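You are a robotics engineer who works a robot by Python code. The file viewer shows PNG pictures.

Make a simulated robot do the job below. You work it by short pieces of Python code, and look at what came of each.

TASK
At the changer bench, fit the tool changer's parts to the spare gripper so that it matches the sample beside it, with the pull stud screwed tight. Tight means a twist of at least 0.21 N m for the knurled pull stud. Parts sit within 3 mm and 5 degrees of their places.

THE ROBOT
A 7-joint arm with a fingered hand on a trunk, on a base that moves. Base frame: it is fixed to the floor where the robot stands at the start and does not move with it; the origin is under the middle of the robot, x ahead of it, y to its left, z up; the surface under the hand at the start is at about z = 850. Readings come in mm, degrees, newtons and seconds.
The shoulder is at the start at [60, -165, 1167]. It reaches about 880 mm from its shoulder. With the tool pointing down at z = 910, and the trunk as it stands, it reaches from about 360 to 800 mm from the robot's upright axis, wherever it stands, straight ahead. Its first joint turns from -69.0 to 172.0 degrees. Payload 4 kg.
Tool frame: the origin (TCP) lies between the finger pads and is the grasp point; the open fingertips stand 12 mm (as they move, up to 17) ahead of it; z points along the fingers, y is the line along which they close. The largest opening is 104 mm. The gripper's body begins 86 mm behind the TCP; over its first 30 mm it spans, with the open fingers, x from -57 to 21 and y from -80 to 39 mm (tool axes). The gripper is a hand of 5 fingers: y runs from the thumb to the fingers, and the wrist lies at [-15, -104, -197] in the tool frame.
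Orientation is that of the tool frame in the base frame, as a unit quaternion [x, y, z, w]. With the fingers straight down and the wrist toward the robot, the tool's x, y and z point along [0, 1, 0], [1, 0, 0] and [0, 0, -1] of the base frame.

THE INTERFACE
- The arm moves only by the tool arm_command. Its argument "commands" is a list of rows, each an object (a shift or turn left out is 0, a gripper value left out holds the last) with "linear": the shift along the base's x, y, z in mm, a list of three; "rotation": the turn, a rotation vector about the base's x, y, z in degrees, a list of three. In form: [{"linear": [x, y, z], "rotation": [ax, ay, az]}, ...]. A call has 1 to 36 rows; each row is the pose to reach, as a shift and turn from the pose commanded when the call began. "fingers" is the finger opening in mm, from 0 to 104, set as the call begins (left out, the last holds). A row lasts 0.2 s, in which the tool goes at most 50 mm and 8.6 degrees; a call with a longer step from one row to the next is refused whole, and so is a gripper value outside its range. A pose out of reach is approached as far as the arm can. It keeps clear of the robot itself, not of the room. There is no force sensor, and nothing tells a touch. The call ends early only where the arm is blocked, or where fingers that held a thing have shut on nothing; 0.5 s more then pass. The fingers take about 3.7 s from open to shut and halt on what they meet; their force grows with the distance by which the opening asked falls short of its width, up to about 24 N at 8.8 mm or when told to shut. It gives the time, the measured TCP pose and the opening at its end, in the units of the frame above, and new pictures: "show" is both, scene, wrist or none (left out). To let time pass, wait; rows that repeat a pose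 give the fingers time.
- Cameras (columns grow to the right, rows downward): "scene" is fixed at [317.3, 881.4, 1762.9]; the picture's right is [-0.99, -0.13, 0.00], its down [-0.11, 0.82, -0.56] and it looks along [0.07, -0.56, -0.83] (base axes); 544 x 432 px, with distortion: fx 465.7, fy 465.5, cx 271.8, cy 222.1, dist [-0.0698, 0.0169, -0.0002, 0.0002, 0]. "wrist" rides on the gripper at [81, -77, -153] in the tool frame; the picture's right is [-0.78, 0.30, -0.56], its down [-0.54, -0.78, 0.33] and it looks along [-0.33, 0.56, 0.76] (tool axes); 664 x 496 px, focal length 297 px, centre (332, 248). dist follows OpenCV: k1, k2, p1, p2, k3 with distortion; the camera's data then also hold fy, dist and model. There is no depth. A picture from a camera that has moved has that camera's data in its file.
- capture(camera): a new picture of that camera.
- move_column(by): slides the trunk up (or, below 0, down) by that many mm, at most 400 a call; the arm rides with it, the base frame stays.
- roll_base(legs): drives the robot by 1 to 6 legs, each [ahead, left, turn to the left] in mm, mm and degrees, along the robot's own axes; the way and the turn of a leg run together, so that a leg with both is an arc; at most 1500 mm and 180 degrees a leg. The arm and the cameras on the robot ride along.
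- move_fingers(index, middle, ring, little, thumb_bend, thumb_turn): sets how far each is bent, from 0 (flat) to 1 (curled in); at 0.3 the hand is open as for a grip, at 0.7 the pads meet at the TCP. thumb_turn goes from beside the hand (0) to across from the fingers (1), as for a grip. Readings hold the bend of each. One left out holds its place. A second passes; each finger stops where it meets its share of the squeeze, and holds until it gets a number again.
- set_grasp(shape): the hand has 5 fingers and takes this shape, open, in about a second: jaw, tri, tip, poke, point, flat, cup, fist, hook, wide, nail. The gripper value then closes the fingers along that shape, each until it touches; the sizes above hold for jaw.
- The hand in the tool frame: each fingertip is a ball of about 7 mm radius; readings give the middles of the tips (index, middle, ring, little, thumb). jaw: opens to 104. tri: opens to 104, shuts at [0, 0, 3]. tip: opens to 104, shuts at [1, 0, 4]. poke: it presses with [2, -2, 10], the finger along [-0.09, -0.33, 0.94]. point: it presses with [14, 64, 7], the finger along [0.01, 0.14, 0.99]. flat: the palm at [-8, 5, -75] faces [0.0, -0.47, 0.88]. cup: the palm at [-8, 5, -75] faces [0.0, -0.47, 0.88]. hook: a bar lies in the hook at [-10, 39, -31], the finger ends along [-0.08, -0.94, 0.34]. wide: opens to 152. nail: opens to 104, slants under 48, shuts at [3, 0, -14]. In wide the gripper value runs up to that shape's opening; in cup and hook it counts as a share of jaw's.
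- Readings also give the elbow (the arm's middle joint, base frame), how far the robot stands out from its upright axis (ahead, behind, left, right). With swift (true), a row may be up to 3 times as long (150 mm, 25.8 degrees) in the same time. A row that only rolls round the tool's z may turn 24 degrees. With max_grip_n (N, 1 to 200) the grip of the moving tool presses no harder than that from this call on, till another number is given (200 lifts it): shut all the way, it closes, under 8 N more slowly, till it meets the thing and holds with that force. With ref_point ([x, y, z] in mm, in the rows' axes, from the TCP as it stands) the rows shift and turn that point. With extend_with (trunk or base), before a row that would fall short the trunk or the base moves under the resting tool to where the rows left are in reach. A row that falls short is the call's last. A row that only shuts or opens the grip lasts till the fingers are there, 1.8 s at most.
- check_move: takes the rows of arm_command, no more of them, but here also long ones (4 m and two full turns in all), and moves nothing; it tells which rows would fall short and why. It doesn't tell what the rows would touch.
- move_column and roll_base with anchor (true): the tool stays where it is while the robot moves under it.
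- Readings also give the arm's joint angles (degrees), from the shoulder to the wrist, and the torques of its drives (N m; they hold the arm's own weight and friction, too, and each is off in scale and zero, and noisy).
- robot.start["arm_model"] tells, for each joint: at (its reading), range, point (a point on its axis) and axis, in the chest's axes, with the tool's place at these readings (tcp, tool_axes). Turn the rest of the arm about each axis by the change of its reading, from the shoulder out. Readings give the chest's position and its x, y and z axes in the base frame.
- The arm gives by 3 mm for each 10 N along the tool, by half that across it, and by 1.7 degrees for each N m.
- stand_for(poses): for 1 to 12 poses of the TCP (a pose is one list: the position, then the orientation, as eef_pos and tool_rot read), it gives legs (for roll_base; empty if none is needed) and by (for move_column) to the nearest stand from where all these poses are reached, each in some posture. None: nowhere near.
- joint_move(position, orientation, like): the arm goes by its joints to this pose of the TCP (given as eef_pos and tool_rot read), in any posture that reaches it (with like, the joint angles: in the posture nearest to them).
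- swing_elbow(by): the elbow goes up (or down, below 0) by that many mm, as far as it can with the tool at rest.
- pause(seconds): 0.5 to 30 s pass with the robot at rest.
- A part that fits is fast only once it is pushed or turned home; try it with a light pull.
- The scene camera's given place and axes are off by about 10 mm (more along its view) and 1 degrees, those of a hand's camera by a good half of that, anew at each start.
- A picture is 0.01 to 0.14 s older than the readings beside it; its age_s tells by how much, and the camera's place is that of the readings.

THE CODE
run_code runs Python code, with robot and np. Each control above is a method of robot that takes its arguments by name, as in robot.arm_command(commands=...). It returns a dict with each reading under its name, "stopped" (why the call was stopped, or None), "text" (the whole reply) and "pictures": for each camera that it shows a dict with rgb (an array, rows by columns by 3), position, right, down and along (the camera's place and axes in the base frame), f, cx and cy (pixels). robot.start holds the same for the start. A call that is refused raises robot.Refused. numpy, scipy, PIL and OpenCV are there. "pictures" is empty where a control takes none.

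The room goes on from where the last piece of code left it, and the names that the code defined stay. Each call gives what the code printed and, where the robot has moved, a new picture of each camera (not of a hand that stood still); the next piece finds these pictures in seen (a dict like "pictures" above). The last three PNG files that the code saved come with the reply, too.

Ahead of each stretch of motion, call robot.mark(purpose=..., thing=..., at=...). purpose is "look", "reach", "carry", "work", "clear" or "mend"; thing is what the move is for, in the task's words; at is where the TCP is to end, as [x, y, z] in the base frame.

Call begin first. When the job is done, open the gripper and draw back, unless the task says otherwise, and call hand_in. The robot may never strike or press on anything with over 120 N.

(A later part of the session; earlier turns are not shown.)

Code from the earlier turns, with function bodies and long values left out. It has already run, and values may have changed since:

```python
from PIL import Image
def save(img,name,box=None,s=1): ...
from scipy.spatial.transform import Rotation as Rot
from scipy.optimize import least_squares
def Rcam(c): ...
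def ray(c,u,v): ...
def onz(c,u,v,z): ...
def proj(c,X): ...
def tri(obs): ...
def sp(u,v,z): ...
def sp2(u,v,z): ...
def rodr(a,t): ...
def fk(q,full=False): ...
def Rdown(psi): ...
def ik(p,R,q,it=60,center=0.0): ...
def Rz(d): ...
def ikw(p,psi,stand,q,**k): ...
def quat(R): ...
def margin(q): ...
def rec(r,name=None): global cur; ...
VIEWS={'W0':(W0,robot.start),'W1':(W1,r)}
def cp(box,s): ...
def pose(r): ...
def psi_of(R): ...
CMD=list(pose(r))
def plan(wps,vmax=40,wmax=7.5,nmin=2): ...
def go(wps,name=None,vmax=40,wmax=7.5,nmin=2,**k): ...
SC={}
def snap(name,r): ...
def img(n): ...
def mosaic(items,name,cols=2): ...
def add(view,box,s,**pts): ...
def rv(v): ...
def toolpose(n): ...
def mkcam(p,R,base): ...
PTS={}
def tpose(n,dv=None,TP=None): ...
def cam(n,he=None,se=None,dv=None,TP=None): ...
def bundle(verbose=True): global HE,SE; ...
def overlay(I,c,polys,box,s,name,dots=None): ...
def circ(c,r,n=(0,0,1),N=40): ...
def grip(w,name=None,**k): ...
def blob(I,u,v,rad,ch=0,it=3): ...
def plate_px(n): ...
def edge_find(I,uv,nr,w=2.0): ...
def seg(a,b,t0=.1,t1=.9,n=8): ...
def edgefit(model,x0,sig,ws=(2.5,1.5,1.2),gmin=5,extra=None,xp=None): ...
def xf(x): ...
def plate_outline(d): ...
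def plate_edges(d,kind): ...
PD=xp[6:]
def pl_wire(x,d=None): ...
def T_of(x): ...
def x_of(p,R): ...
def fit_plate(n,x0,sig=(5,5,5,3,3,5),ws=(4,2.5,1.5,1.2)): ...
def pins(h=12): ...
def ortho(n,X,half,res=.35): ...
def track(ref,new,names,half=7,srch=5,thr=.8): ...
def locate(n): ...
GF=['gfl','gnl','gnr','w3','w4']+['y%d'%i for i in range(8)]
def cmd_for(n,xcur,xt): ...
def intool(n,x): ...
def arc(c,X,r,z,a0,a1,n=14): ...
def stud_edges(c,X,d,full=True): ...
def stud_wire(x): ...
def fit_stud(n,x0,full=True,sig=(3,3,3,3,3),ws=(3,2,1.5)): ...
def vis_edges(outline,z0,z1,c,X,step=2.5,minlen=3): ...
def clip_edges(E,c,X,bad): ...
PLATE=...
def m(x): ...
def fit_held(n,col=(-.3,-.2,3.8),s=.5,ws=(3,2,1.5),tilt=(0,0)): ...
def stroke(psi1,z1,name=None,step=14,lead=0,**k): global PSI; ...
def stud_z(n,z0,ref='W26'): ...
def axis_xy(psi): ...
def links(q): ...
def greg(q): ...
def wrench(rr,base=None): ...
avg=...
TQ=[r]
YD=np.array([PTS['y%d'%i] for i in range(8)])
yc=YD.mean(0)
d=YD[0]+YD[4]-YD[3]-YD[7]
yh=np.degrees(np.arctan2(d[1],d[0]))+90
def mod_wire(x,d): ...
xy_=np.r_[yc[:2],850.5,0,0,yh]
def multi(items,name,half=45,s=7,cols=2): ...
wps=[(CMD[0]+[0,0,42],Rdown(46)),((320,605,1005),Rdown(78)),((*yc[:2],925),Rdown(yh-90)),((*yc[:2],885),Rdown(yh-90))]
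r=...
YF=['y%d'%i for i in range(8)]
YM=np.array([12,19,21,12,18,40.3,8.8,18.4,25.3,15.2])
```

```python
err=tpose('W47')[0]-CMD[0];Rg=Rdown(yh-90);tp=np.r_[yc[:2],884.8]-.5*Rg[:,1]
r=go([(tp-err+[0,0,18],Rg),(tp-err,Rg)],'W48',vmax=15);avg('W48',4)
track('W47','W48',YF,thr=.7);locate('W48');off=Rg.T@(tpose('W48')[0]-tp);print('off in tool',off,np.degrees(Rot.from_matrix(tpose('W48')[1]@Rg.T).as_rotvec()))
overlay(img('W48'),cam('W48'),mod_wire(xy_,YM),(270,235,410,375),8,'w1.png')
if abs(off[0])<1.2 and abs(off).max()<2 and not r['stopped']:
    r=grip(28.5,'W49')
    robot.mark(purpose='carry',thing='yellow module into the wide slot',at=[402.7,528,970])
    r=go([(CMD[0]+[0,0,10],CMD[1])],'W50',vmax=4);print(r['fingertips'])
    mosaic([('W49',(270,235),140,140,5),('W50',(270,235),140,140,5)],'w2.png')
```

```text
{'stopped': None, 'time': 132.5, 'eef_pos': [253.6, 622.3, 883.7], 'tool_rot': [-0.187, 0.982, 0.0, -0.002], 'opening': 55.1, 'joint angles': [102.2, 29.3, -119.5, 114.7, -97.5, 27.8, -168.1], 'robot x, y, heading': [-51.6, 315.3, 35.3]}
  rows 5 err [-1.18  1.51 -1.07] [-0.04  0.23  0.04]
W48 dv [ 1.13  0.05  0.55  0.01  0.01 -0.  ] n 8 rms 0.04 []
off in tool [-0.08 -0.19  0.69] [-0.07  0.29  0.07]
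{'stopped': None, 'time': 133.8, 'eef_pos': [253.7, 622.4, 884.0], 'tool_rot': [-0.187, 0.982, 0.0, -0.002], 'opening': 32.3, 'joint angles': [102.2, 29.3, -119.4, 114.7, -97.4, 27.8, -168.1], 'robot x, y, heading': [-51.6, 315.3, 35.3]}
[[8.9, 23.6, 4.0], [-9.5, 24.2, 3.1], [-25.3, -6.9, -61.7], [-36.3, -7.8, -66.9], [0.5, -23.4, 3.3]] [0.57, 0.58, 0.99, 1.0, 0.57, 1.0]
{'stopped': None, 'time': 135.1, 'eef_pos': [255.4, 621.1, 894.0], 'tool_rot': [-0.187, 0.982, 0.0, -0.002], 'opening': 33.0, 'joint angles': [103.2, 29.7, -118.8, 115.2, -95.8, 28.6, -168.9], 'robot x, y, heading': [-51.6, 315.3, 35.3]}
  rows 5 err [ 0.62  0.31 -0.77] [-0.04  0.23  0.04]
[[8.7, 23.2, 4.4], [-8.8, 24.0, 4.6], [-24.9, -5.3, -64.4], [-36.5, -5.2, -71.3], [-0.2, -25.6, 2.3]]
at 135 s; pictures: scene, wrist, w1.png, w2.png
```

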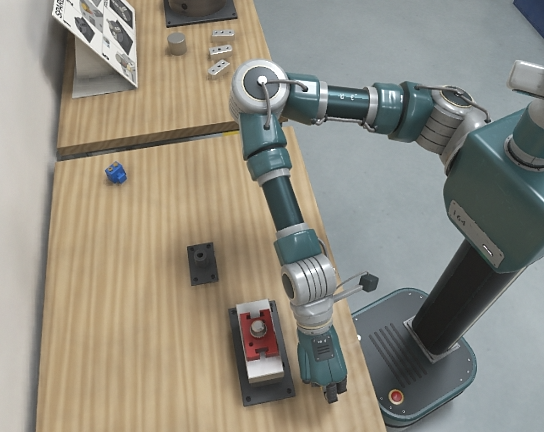

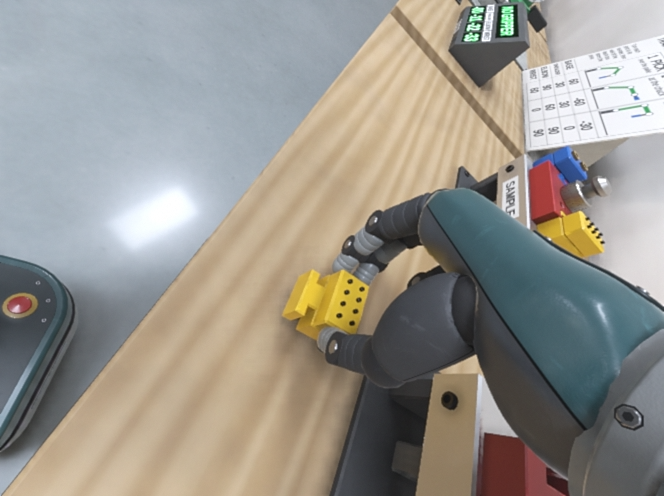

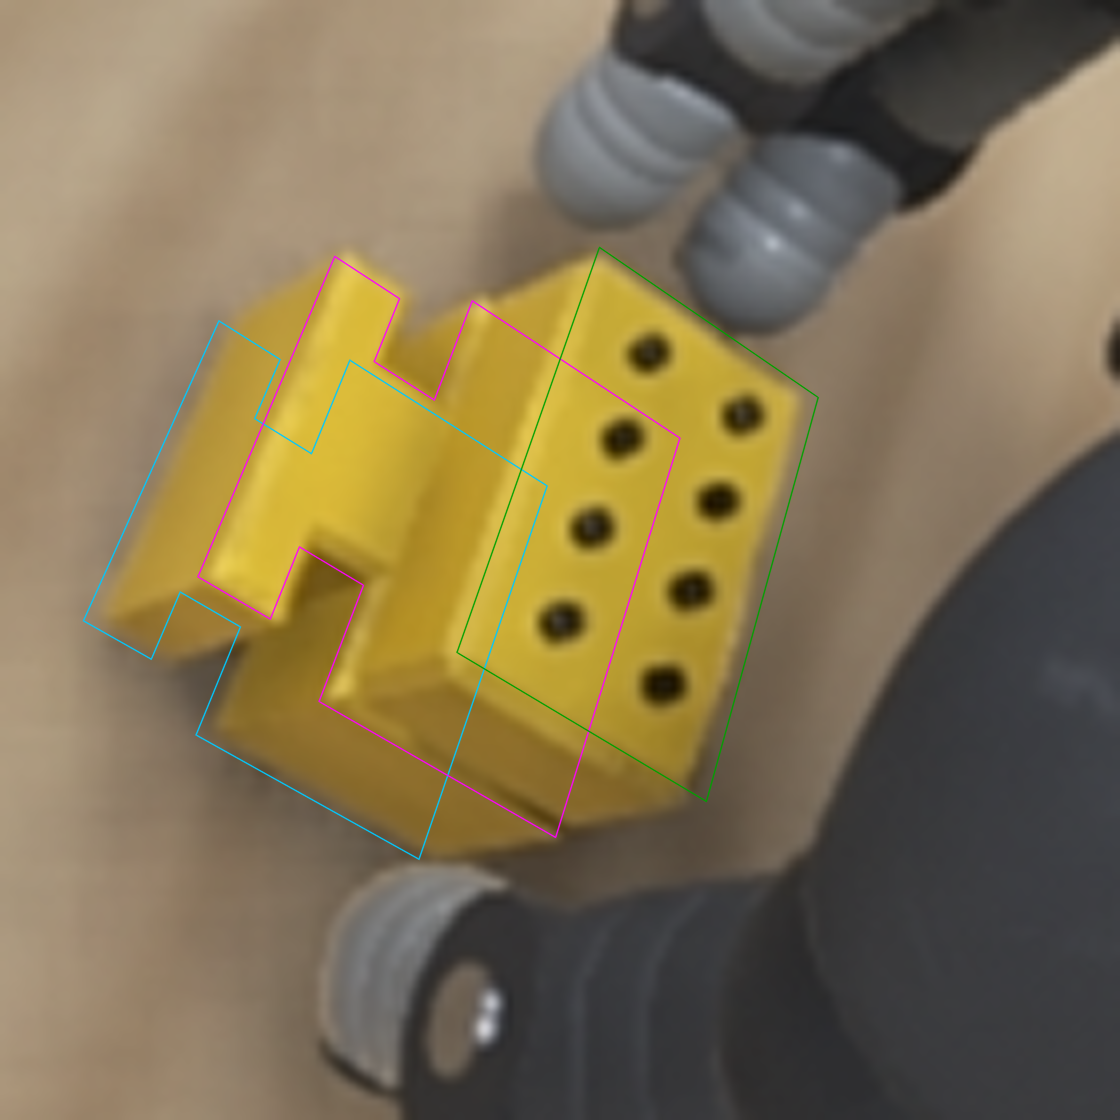

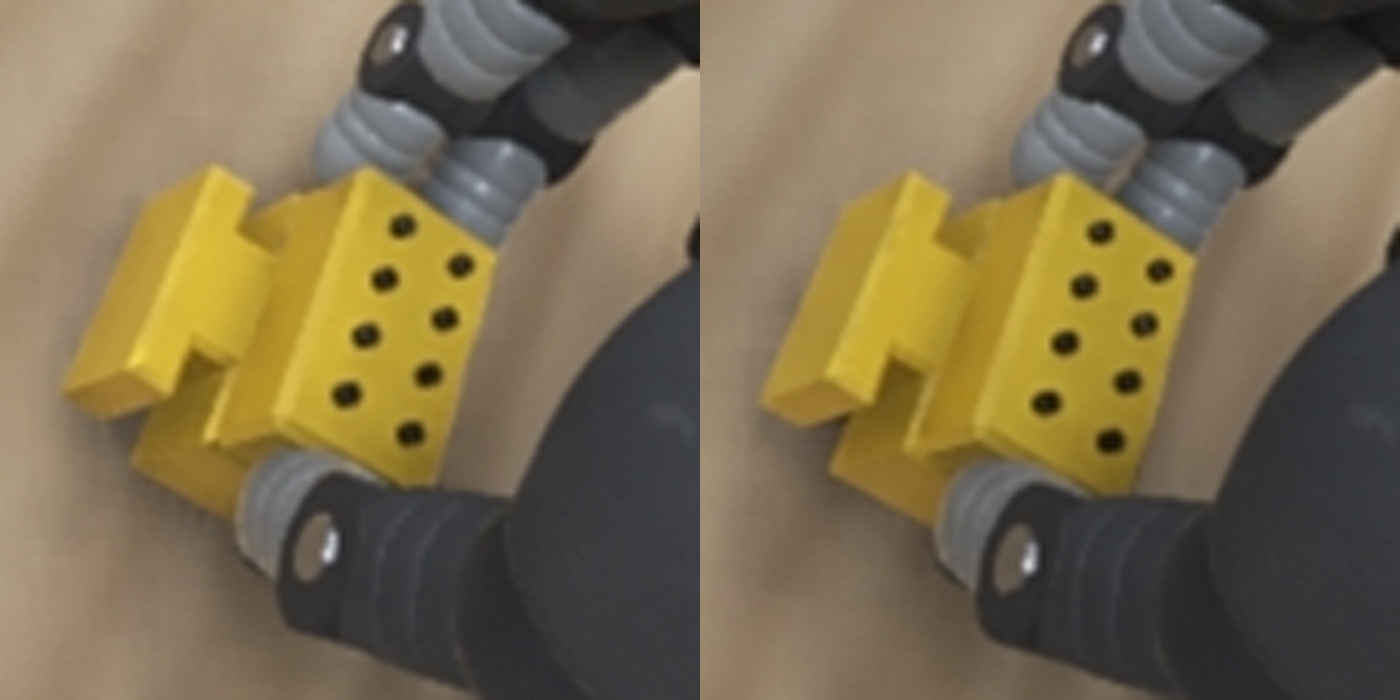

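```python
YT=xf(PLATE)([-54.9,0,0]);print(YT)
r=go([((272,592,962),Rdown(94)),((335,532,1003),Rdown(56)),((YT[0]-1,YT[1]-.2,1000),Rdown(18.5))],'W51',vmax=22);print(r['fingertips']);avg('W51',4)
overlay(img('W51'),cam('W51'),pl_wire(PLATE)[:1],(170,210,400,390),6,'w1.png')
```

```text
[402.93 527.96 936.38]
{'stopped': None, 'time': 138.9, 'eef_pos': [401.5, 527.0, 999.8], 'tool_rot': [0.583, 0.812, 0.001, 0.001], 'opening': 33.0, 'joint angles': [119.2, 39.6, -116.7, 124.7, -113.2, 78.3, -75.8], 'robot x, y, heading': [-51.6, 315.3, 35.3]}
  rows 16 err [-0.43 -0.76 -0.2 ] [ 0.03 -0.16  0.14]
[[8.7, 23.2, 4.4], [-8.8, 24.0, 4.6], [-24.9, -5.3, -64.4], [-36.5, -5.2, -71.3], [-0.2, -25.6, 2.3]]
at 139 s; pictures: scene, wrist, w1.png
```

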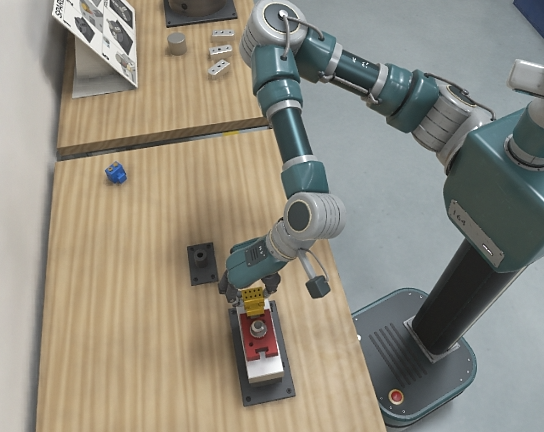

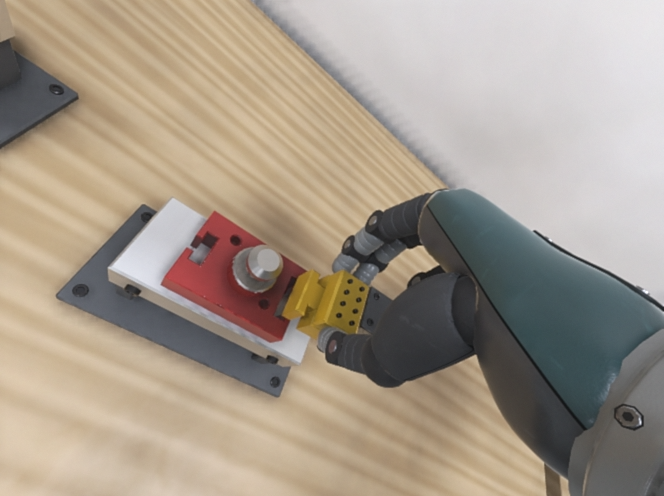

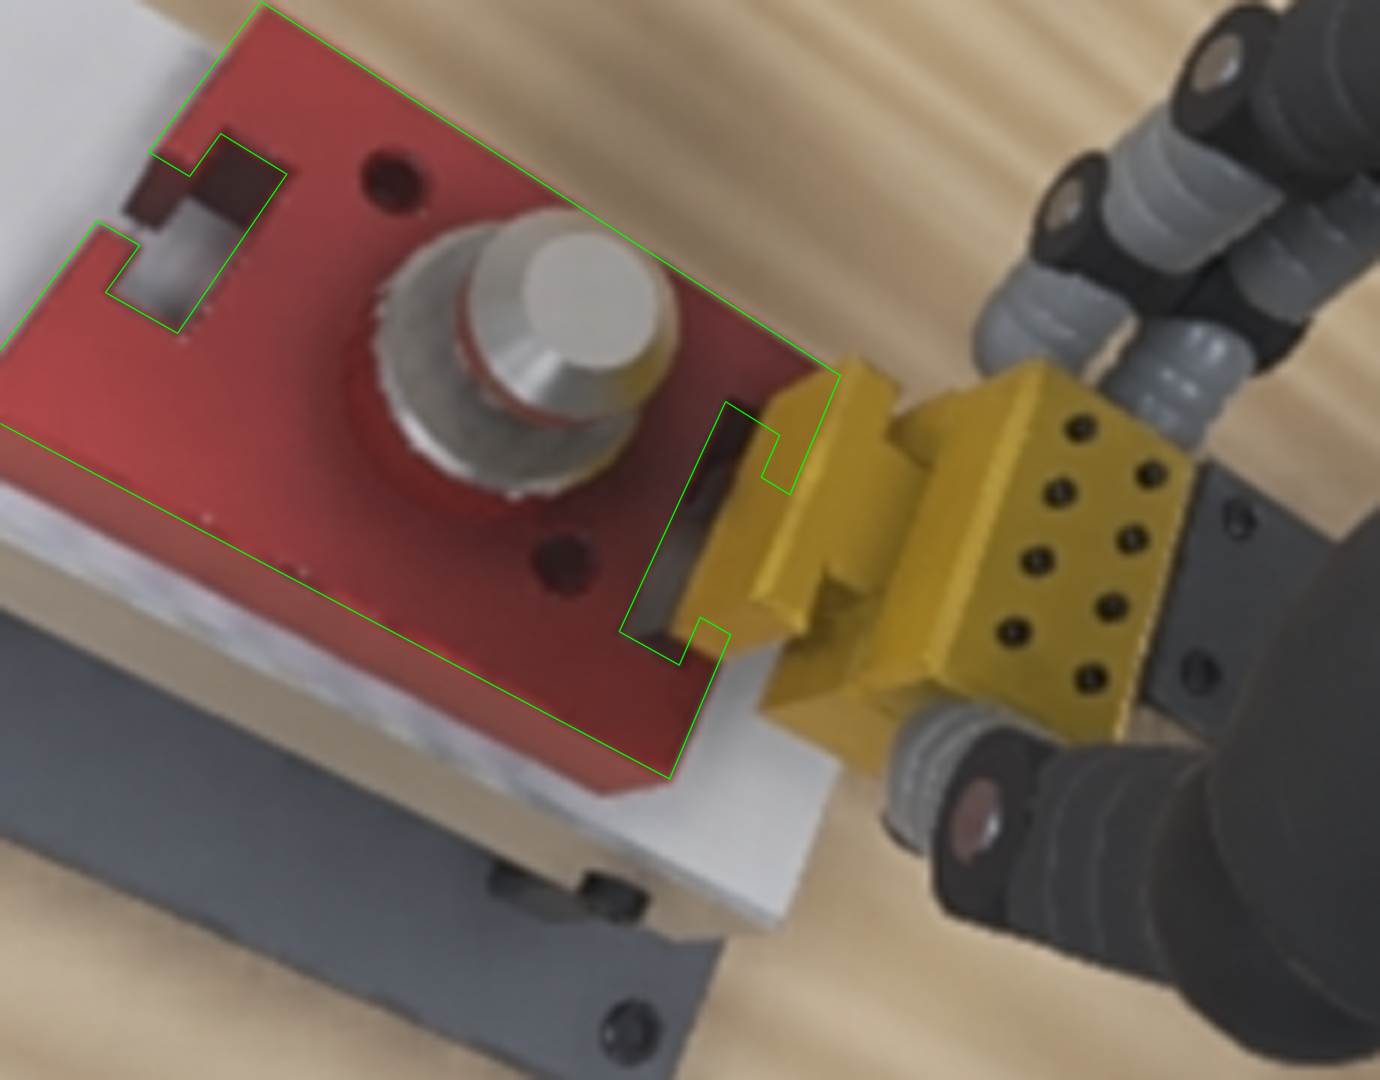

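```python
def inv_xf(x):
    p,R=T_of(x);return lambda P_:(np.asarray(P_)-p)@R
def dots_px(n,x):
    return np.array([blob(img(n),u,v,4.8,ch=0) for u,v in proj(cam(n),xf(x)(YDL))])
YDL=inv_xf(xy_)(YD);d48=dots_px('W48',xy_);print((d48-proj(cam('W48'),YD)).round(2).T)
YDL=inv_xf(xy_)(np.array([onz(cam('W48'),u,v,yc[2]) for u,v in d48]))
# edges taken from the picture before the grip, pinned to their faces
def on_plane(c,uv,x,ax,val):
    p,R=T_of(x);o=(c['position']-p)@R;d=ray(c,*uv)@R;return o+d*(val-o[ax])/d[ax]
def learn_edges(n,x,box,s,spec):
    c=cam(n);E=[]
    for a,b,ax,val,k in spec:
        A=np.array(box)+np.array(a)/s;B=np.array(box)+np.array(b)/s;uv=seg(A,B,0,1,k);tg=(B-A)/np.linalg.norm(B-A);nr=np.tile([tg[1],-tg[0]],(k,1))
        t,g=edge_find(img(n),uv,nr,1.6);o=((t-uv)*nr).sum(1);i=np.arange(k);ok=g>3
        o=np.polyval(np.polyfit(i[ok],o[ok],1 if k>4 else 0),i)
        E.append(np.array([on_plane(c,u,x,ax,val) for u in uv+o[:,None]*nr]))
    return E
YE=learn_edges('W48',xy_,(270,235),8,[((220,335),(112,590),0,25,14),((245,305),(320,262),0,25,5),((180,655),(230,640),1,-15,3),((118,628),(150,648),1,-15,3),((245,665),(225,710),0,12,3),((230,742),(330,800),1,-19,6),((795,420),(700,740),0,-11.5,14),((510,295),(580,262),0,12,4),((362,260),(398,284),2,21,3)])
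def fit_mod(n,x0,E,dots=None):
    c=cam(n);I=img(n);x=np.array(x0,float);ex=None
    if dots:
        d=dots(n,x);ex=lambda x:(proj(c,xf(x)(DL[dots]))-d).ravel()/.1
        x=least_squares(lambda y:np.r_[ex(y),(y-x0)/2],x).x
    x,sd=edgefit(lambda x:[(I,c,[xf(x)(e) for e in E])],x,np.array([3,3,3,4,4,4.]),ws=(2.5,1.5,1.2),extra=ex,xp=x0);print(n,'mod',x,sd);intool(n,x);return x
DL={dots_px:YDL}
def carry_pose(n0,x,n1):
    p0,R0_=tpose(n0);p1,R1=tpose(n1);p,R=T_of(x);D=R1@R0_.T;return x_of(p1+D@(p-p0),D@R)
x=xy_;prev='W48'
track('W18','W51',['gnl','gnr','w4','qh1','qh2'],half=5.5);locate('W51')
for n in('W48','W49','W50','W51'): x=fit_mod(n,carry_pose(prev,x,n),YE,dots_px);prev=n
def plate_here(n,bad):
    Xp=xf(PLATE);c=cam(n);E=clip_edges(vis_edges(plate_outline(PD),0,PD[2],c,Xp),c,Xp,bad)
    y,sd=edgefit(lambda y:[(img(n),c,[xf(y)(e) for e in E])],PLATE,np.array([1,1,.05,.02,.02,.5]));print('plate here',y-PLATE);return y
badY=lambda uv:(uv[:,0]>297)|((uv[:,0]>283)&(uv[:,1]<322)&(uv[:,1]>300))|(np.hypot(uv[:,0]-265,uv[:,1]-262)<22)
ph=plate_here('W51',badY)
print('module in plate frame',inv_xf(ph)(x[:3]),x[3:]-ph[3:])
YM=np.array([12,18.6,21,11.7,17.8,39.3,9,17.6,25,15.3])
overlay(img('W51'),cam('W51'),pl_wire(ph)[:1]+mod_wire(x,YM),(255,255,385,365),9,'w1.png')
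```

```text
[[-0.02  0.09 -0.13 -0.01 -0.08 -0.1  -0.04  0.06]
 [ 0.11  0.2   0.17  0.24  0.31  0.13  0.22  0.05]]
W51 dv [ 0.1   0.53 -0.32 -0.12  0.06 -0.02] n 5 rms 0.05 []
edge rms 0.17 med 0.09 55 / 55
W48 mod [ 254.79  623.4   850.49   -0.01    0.   -158.49] [0.06 0.13 0.2  0.07 0.08 0.1 ]
W48 tool [255.12 622.79 884.11] [ 0.18  0.28 93.09] part in tool [-0.09  0.67 33.61] [ 0.04 -0.29  0.08]
edge rms 0.21 med 0.1 55 / 55
W49 mod [ 254.11  622.5   849.92   -0.19   -0.17 -158.84] [0.06 0.15 0.24 0.07 0.11 0.12]
W49 tool [254.03 622.81 883.82] [ 0.19  0.28 93.07] part in tool [-0.13 -0.34 33.9 ] [ 0.28 -0.39  0.41]
edge rms 0.25 med 0.1 55 / 55
W50 mod [ 255.82  620.76  859.87   -0.37   -0.38 -158.46] [0.06 0.15 0.22 0.06 0.08 0.12]
W50 tool [255.26 622.14 893.49] [ 0.17  0.24 93.09] part in tool [-0.17 -1.51 33.62] [ 0.54 -0.48  0.05]
edge rms 0.38 med 0.29 54 / 55
W51 mod [400.81 527.63 966.51  -0.56   0.12 108.59] [0.19 0.08 0.32 0.15 0.09 0.16]
W51 tool [402.42 527.93 999.59] [-0.05 -0.05  0.12] part in tool [ 0.27 -1.64 33.08] [ 0.32 -0.42  0.03]
edge rms 0.26 med 0.11 138 / 147
plate here [ 0.09  0.08 -0.05  0.    0.   -0.23]
module in plate frame [-54.6    2.01  30.18] [-0.54  0.1   0.2 ]
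at 139 s; pictures: w1.png
```

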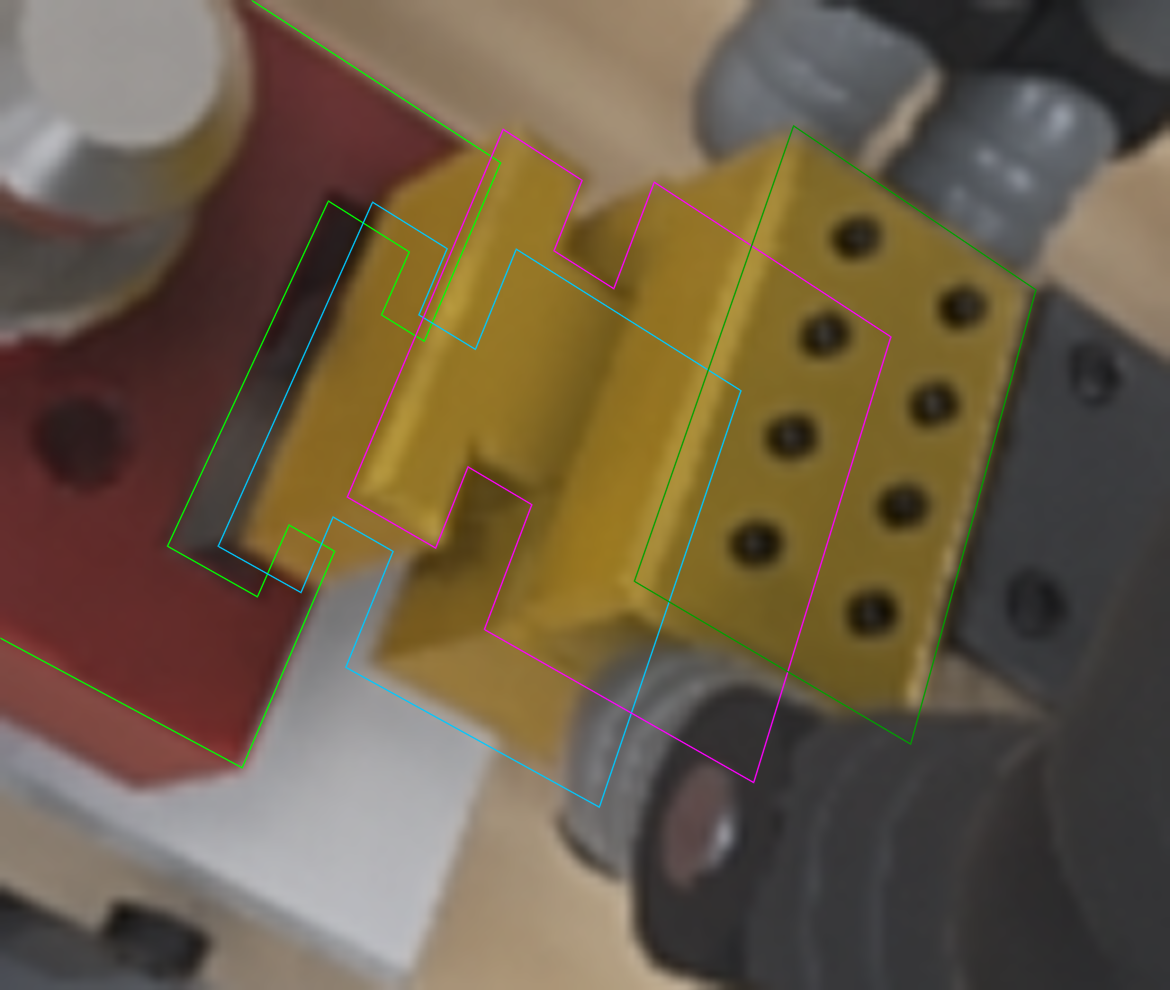

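```python
PLATE[5]=108.45
def ptarget(ph,px,z): return np.r_[xf(ph)([px,0,z]),0,0,ph[5]+(180 if px>0 else 0)]
def ystep(n):
    global x,ph,prev
    track('W51',n,['gnl','gnr','w4','qh1','qh2'],half=5);locate(n);x=fit_mod(n,carry_pose(prev,x,n),YE,dots_px);prev=n
    sp_=proj(cam(n),[385.4,579.7,985])[0]
    ph=plate_here(n,lambda uv:(uv[:,0]>280)|(np.hypot(*(uv-sp_).T)<25))
    print('module in plate frame',inv_xf(ph)(x[:3]),x[3:]-ph[3:],'err',tpose(n)[0]-CMD[0],'F',wrench(VIEWS[n][1])[0])
r=go([cmd_for('W51',x,ptarget(ph,-54.3,22.8))],'W52',vmax=4);ystep('W52')
```

```text
{'stopped': None, 'time': 139.9, 'eef_pos': [405.1, 528.0, 993.0], 'tool_rot': [0.583, 0.812, 0.002, -0.003], 'opening': 33.0, 'joint angles': [118.2, 39.8, -117.1, 124.5, -114.7, 77.4, -75.4], 'robot x, y, heading': [-51.6, 315.3, 35.3]}
  rows 4 err [ 1.43 -0.35  0.38] [-0.17  0.26  0.35]
W52 dv [ 0.22  0.18  0.22 -0.01 -0.02  0.04] n 5 rms 0.16 [('qh2', array([ 0.4, -0. ]))]
edge rms 0.35 med 0.21 51 / 55
W52 mod [403.5  528.82 959.22  -0.11   0.25 108.71] [0.16 0.07 0.26 0.09 0.07 0.15]
W52 tool [405.24 528.84 992.26] [-0.04  0.17  0.38] part in tool [ 0.25 -1.72 33.04] [ 0.38 -0.53 -0.03]
edge rms 0.24 med 0.09 113 / 121
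plate here [ 0.16 -0.03 -0.01 -0.    0.   -0.09]
module in plate frame [-54.19  -0.92  22.85] [-0.09  0.23  0.34] err [ 1.57  0.49 -0.36] F [0.64 0.35 0.89 0.04 0.01 0.05]
at 140 s; pictures: scene, wrist
```

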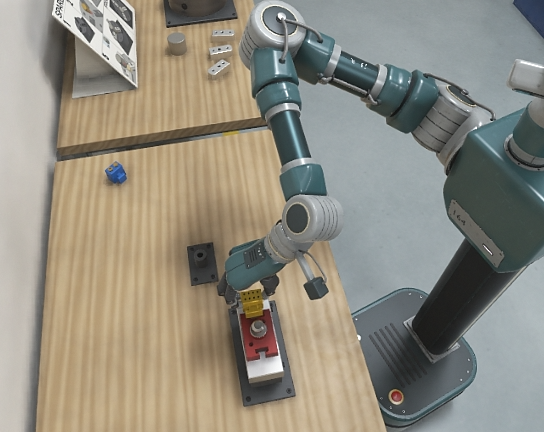

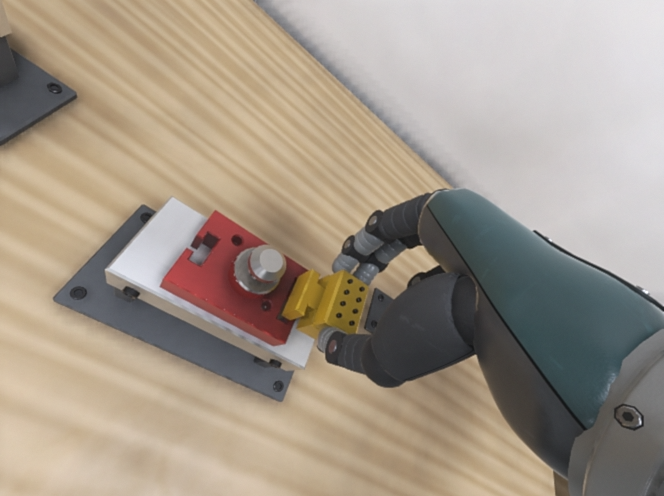

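```python
t1=cmd_for('W52',x,ptarget(ph,-54.3,22));t1=(t1[0]+[.2,.05,0],CMD[1])
r=go([t1,(t1[0]+[0,0,-5],t1[1])],'W53',vmax=2);ystep('W53')
overlay(img('W53'),cam('W53'),pl_wire(ph)[:1],(255,255,385,365),8,'w1.png')
```

```text
{'stopped': None, 'time': 141.0, 'eef_pos': [404.7, 528.1, 987.1], 'tool_rot': [0.583, 0.812, 0.002, -0.003], 'opening': 32.9, 'joint angles': [117.7, 39.8, -117.4, 124.8, -115.4, 77.4, -74.8], 'robot x, y, heading': [-51.6, 315.3, 35.3]}
  rows 5 err [1.81 0.17 0.33] [-0.17  0.26  0.35]
W53 dv [-0.43  0.43  0.69 -0.01  0.03  0.04] n 5 rms 0.34 [('qh2', array([1. , 0.1]))]
edge rms 0.44 med 0.22 54 / 55
W53 mod [402.77 528.43 953.67   0.63   0.49 108.35] [0.2  0.07 0.35 0.17 0.09 0.13]
W53 tool [403.99 528.27 987.79] [-0.09  0.18  0.38] part in tool [ 0.26 -1.15 34.12] [0.35 0.3  0.33]
edge rms 0.24 med 0.1 111 / 117
plate here [ 0.18  0.02 -0.03 -0.    0.   -0.01]
module in plate frame [-54.38   0.    17.31] [ 0.65  0.48 -0.08] err [1.09 0.34 1.01] F [ 0.26 -0.29  1.13  0.02  0.    0.03]
at 141 s; pictures: scene, wrist, w1.png
```

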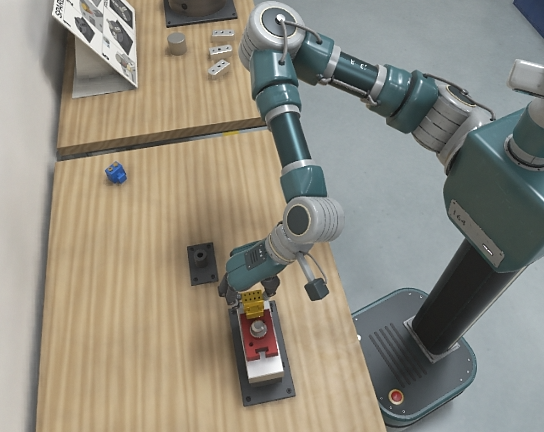

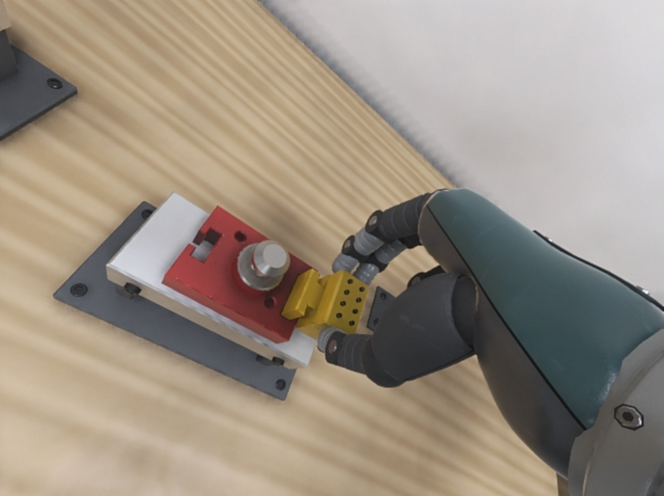

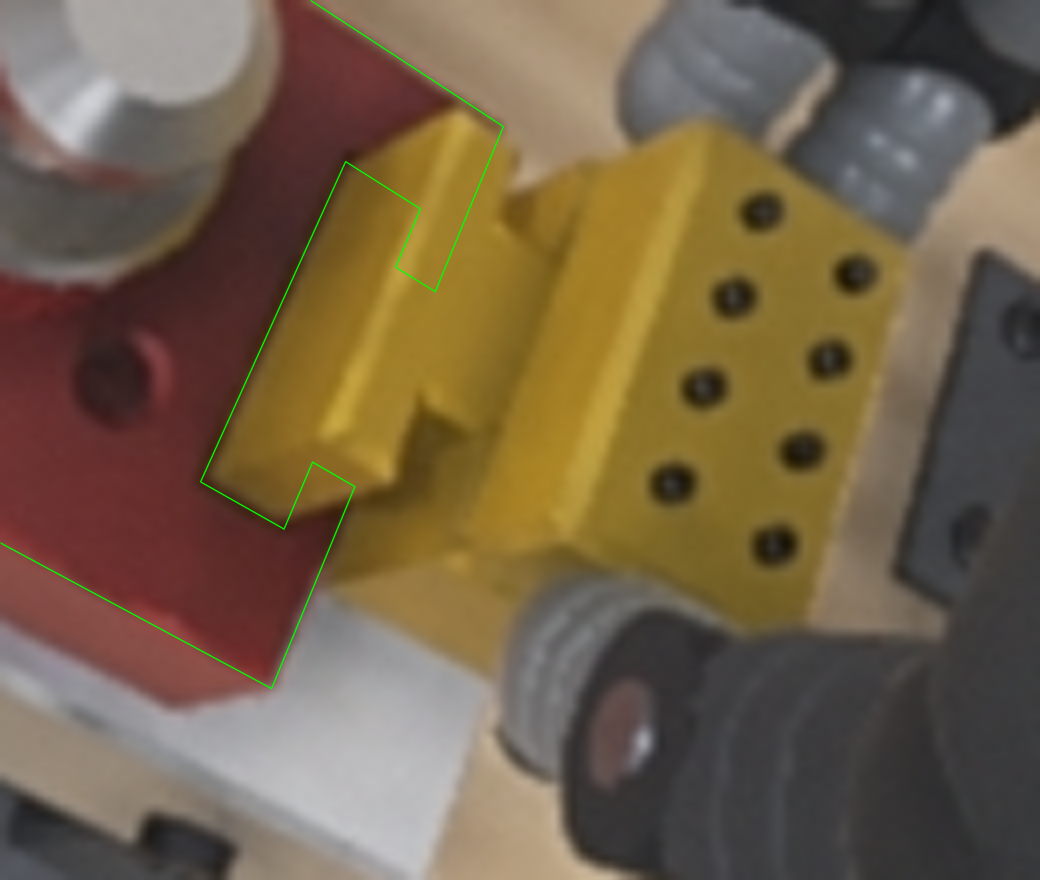

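```python
r=go([(CMD[0]+[0,0,-20.5],CMD[1])],'W54',vmax=4)
YE_full=YE;YE=[YE[6],YE[7]]
def ystep(n):
    global x,ph,prev
    track('W51',n,['gnl','gnr','w4','qh1'],half=5);locate(n);x=fit_mod(n,carry_pose(prev,x,n),YE,dots_px);prev=n
    sp_=proj(cam(n),[385.4,579.7,985])[0]
    ph=plate_here(n,lambda uv:(uv[:,0]>290)|(np.hypot(*(uv-sp_).T)<27))
    print('module in plate frame',inv_xf(ph)(x[:3]),x[3:]-ph[3:],'err',tpose(n)[0]-CMD[0],'F',wrench(VIEWS[n][1])[0])
ystep('W54')
save(img('W54'),'w1.png',(245,235,395,370),8)
```

```text
{'stopped': None, 'time': 142.6, 'eef_pos': [403.4, 529.3, 968.9], 'tool_rot': [0.583, 0.812, 0.005, -0.002], 'opening': 32.9, 'joint angles': [115.2, 39.2, -118.5, 124.8, -118.6, 76.8, -72.8], 'robot x, y, heading': [-51.6, 315.3, 35.3]}
  rows 7 err [0.51 1.37 2.63] [ 0.04 -0.03  0.34]
W54 dv [ 0.17 -0.36  0.37 -0.07  0.02 -0.  ] n 4 rms 0.04 []
edge rms 0.34 med 0.3 18 / 18
W54 mod [403.93 528.82 933.92   1.22  -0.22 108.84] [0.72 0.37 0.61 0.38 0.48 0.26]
W54 tool [403.83 528.69 968.7 ] [ 0.01 -0.01  0.34] part in tool [-0.21 -0.05 34.78] [-0.31  0.6  -0.19]
edge rms 0.22 med 0.09 110 / 116
plate here [ 0.19 -0.05 -0.01 -0.    0.    0.  ]
module in plate frame [-54.3   -1.21  -2.45] [ 1.24 -0.23  0.39] err [0.94 0.76 2.42] F [ 1.29  1.78 -4.93 -0.09 -0.   -0.04]
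at 143 s; pictures: scene, wrist, w1.png
```

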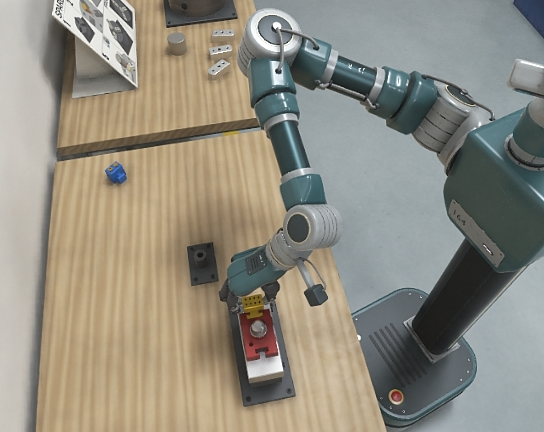

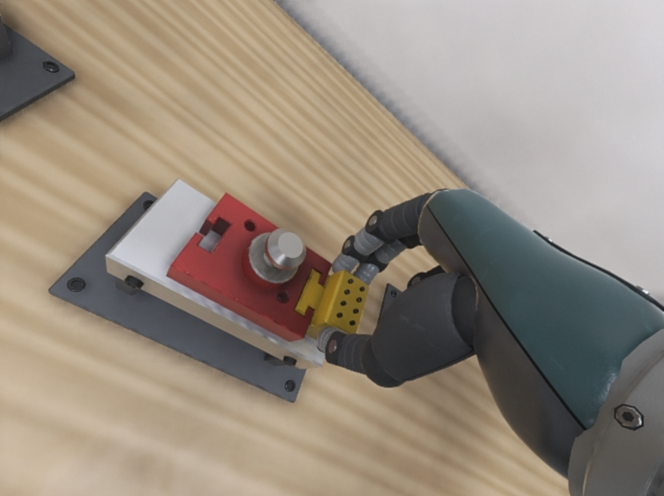

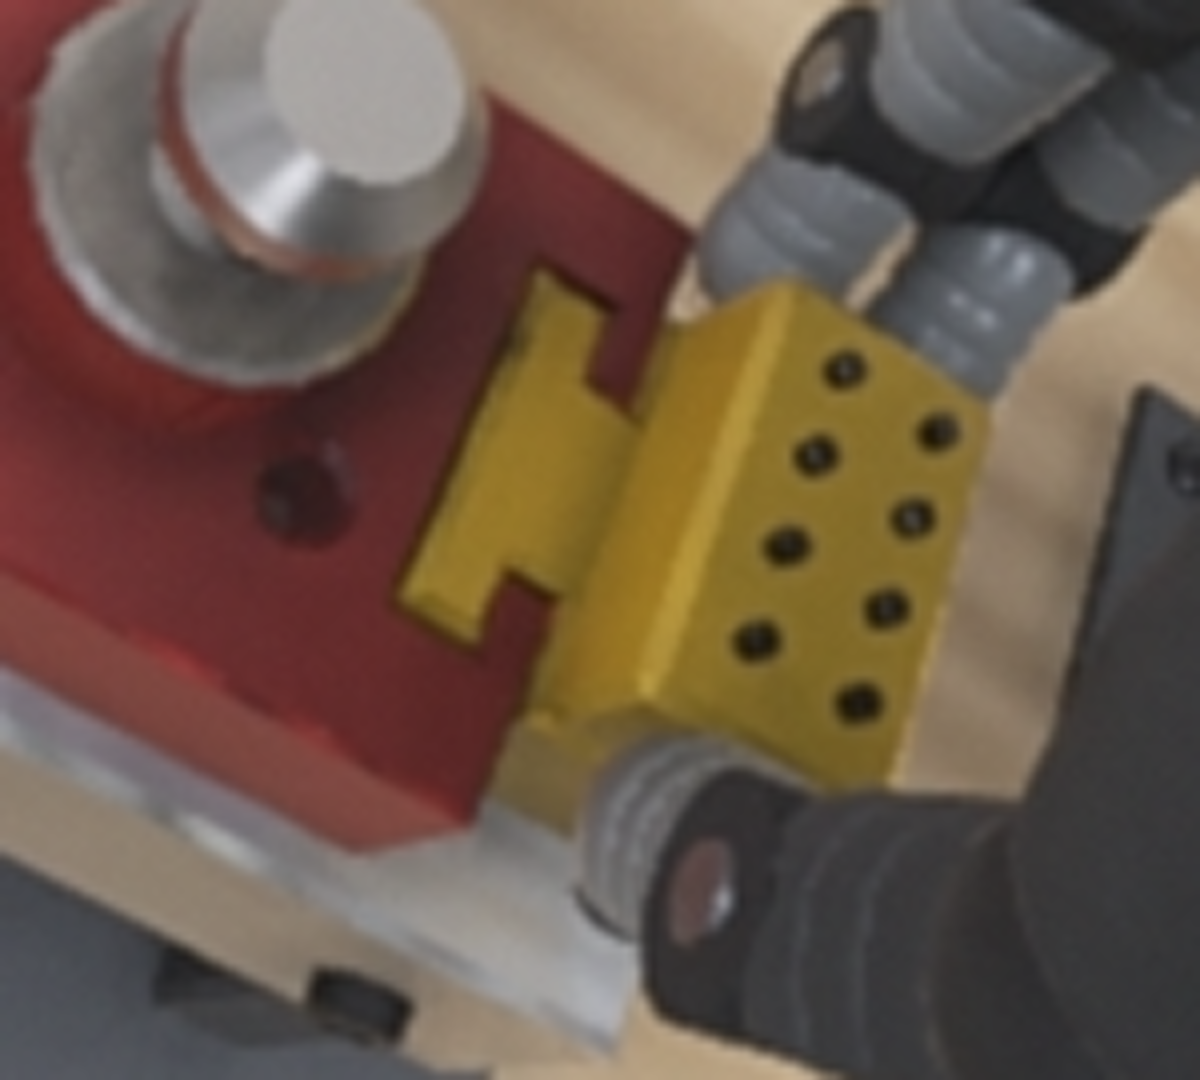

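```python
robot.mark(purpose='work',thing='yellow module (press home, light pull)',at=[403.8,528.7,968.7])
def dots_z(n):
    track('W54',n,['gnl','gnr','w4','qh1'],half=5);locate(n)
    d=dots_px(n,carry_pose('W54',x,n));x0=ptarget(ph,-54.4,0)
    s=least_squares(lambda y:np.r_[(proj(cam(n),xf(y)(YDL))-d).ravel()/.15,(y-x0)/np.array([.15,.15,9,.3,.3,.5])],x0)
    print(n,'module',inv_xf(ph)(s.x[:3]),s.x[3:]-x0[3:],'tool',tpose(n)[0],tpose(n)[0]-CMD[0],'F',wrench(VIEWS[n][1])[0])
r=go([(CMD[0]+[0,0,-2.5],CMD[1])],'W55',vmax=3);dots_z('W55')
r=go([(CMD[0]+[0,0,6.5],CMD[1])],'W56',vmax=3);dots_z('W56')
mosaic([('W55',(275,255),100,100,7),('W56',(275,255),100,100,7)],'w1.png')
```

```text
{'stopped': None, 'time': 143.3, 'eef_pos': [403.5, 529.3, 968.7], 'tool_rot': [0.584, 0.812, 0.008, -0.002], 'opening': 33.4, 'joint angles': [115.1, 39.2, -118.5, 124.8, -119.0, 76.8, -72.7], 'robot x, y, heading': [-51.6, 315.3, 35.3]}
  rows 3 err [0.61 1.37 4.93] [ 0.32 -0.23  0.25]
W55 dv [-0.31 -0.9   0.23 -0.09  0.02  0.02] n 4 rms 0.04 []
W55 module [-54.36  -0.03  -1.13] [-0.08  0.06  0.16] tool [403.87 528.78 968.42] [0.98 0.85 4.64] F [ 1.7   1.3  -9.6  -0.01  0.02  0.08]
{'stopped': None, 'time': 144.4, 'eef_pos': [402.7, 527.6, 970.2], 'tool_rot': [0.583, 0.813, 0.003, -0.003], 'opening': 33.3, 'joint angles': [115.5, 39.4, -118.3, 125.1, -118.2, 77.0, -73.0], 'robot x, y, heading': [-51.6, 315.4, 35.3]}
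  rows 4 err [-0.19 -0.33 -0.07] [-0.08  0.19  0.41]
W56 dv [ 0.29  0.12 -0.43 -0.07  0.02 -0.02] n 4 rms 0.06 []
W56 module [-54.53   0.2   -0.47] [ 0.53 -0.42  0.16] tool [403.17 528.14 970.13] [ 0.28  0.21 -0.15] F [-0.25 -0.29  2.06 -0.01  0.02  0.04]
at 145 s; pictures: scene, wrist, w1.png
```

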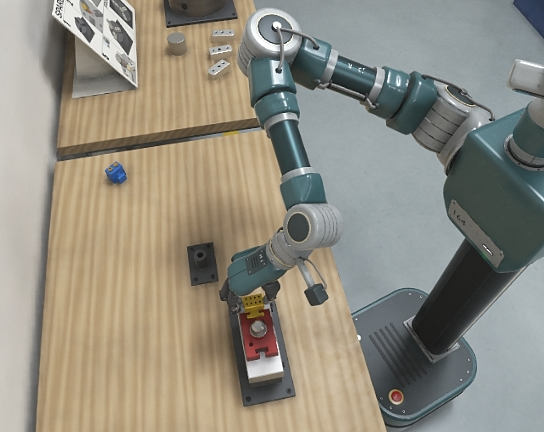

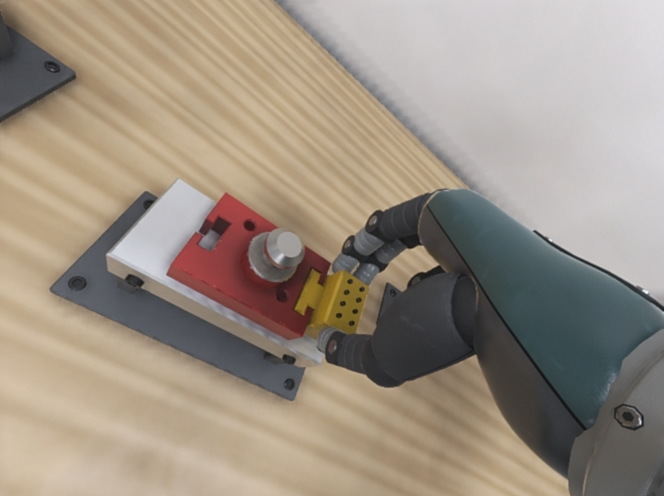

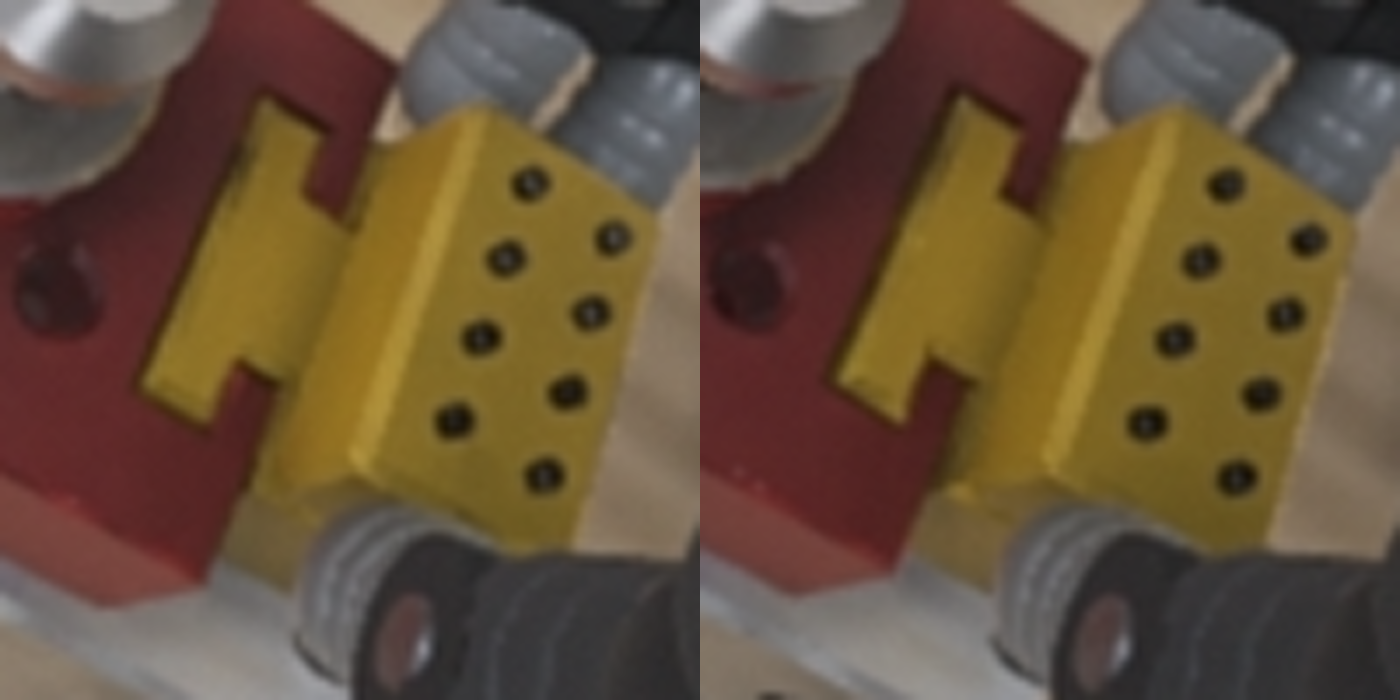

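```python
r=go([(CMD[0]+[0,0,-4],CMD[1])],'W57',vmax=3);dots_z('W57')
robot.mark(purpose='clear',thing='yellow module',at=[408,515,1035])
r=go([(CMD[0]+[0,0,1.5],CMD[1])],nmin=3,fingers=52)
r=go([(CMD[0]+[0,0,35],CMD[1]),((408,515,1035),Rdown(15))],'W58',vmax=25);avg('W58',4)
cT=cam('T')
for u,v in((418,272),(412,281)):
    d=ray(cT,u,v)
    for xx in(-17,-22,-27): print(cT['position']+d*(xx-cT['position'][0])/d[0])
ims=[]
for n in('W28','W30','W32','W58'):
    p,R=tpose(n);cS=cam('S');u,v=proj(cS,p+[0,0,40])[0].astype(int)
    overlay(SC[n]['rgb'],cS,[(circ(p+R@np.array(t),7,p-cS['position']),(0,255,0)) for t in VIEWS[n][1]['fingertips']],(u-45,v-40,u+45,v+40),8,'/tmp/t.png');ims.append(np.array(Image.open('/tmp/t.png')))
Image.fromarray(np.vstack([np.hstack(ims[:2]),np.hstack(ims[2:])])).save('w1.png')
```

```text
{'stopped': None, 'time': 145.5, 'eef_pos': [402.8, 528.0, 969.0], 'tool_rot': [0.586, 0.81, 0.006, -0.003], 'opening': 33.3, 'joint angles': [115.1, 39.3, -118.3, 124.9, -118.7, 77.1, -72.4], 'robot x, y, heading': [-51.6, 315.3, 35.3]}
  rows 3 err [-0.09  0.07  2.73] [ 0.2  -0.01 -0.07]
W57 dv [ 0.18 -0.59  0.32 -0.09  0.01  0.12] n 4 rms 0.04 []
W57 module [-54.38  -0.02  -1.16] [0.03 0.05 0.13] tool [403.84 528.53 968.66] [0.95 0.6  2.39] F [ 1.48  0.13 -4.84 -0.09  0.02 -0.05]
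{'stopped': None, 'time': 147.1, 'eef_pos': [403.1, 528.1, 968.0], 'tool_rot': [0.586, 0.81, 0.005, -0.003], 'opening': 52.3, 'joint angles': [115.1, 39.2, -118.3, 125.0, -118.6, 77.2, -72.2], 'robot x, y, heading': [-51.6, 315.3, 35.3]}
  rows 3 err [0.21 0.17 0.23] [ 0.11  0.06 -0.07]
{'stopped': None, 'time': 148.6, 'eef_pos': [407.9, 513.8, 1036.1], 'tool_rot': [0.608, 0.794, 0.0, 0.0], 'opening': 52.6, 'joint angles': [123.7, 41.4, -114.9, 124.2, -107.4, 81.5, -77.4], 'robot x, y, heading': [-51.6, 315.3, 35.3]}
  rows 5 err [-0.1 -1.2  1.1] [0.   0.   0.11]
[-17.    21.19 -41.1 ]
[-22.    26.02 -35.83]
[-27.    30.85 -30.56]
[-17.    15.86 -37.57]
[-22.    20.44 -32.13]
[-27.    25.01 -26.7 ]
at 149 s; pictures: scene, wrist, t.png, w1.png
```

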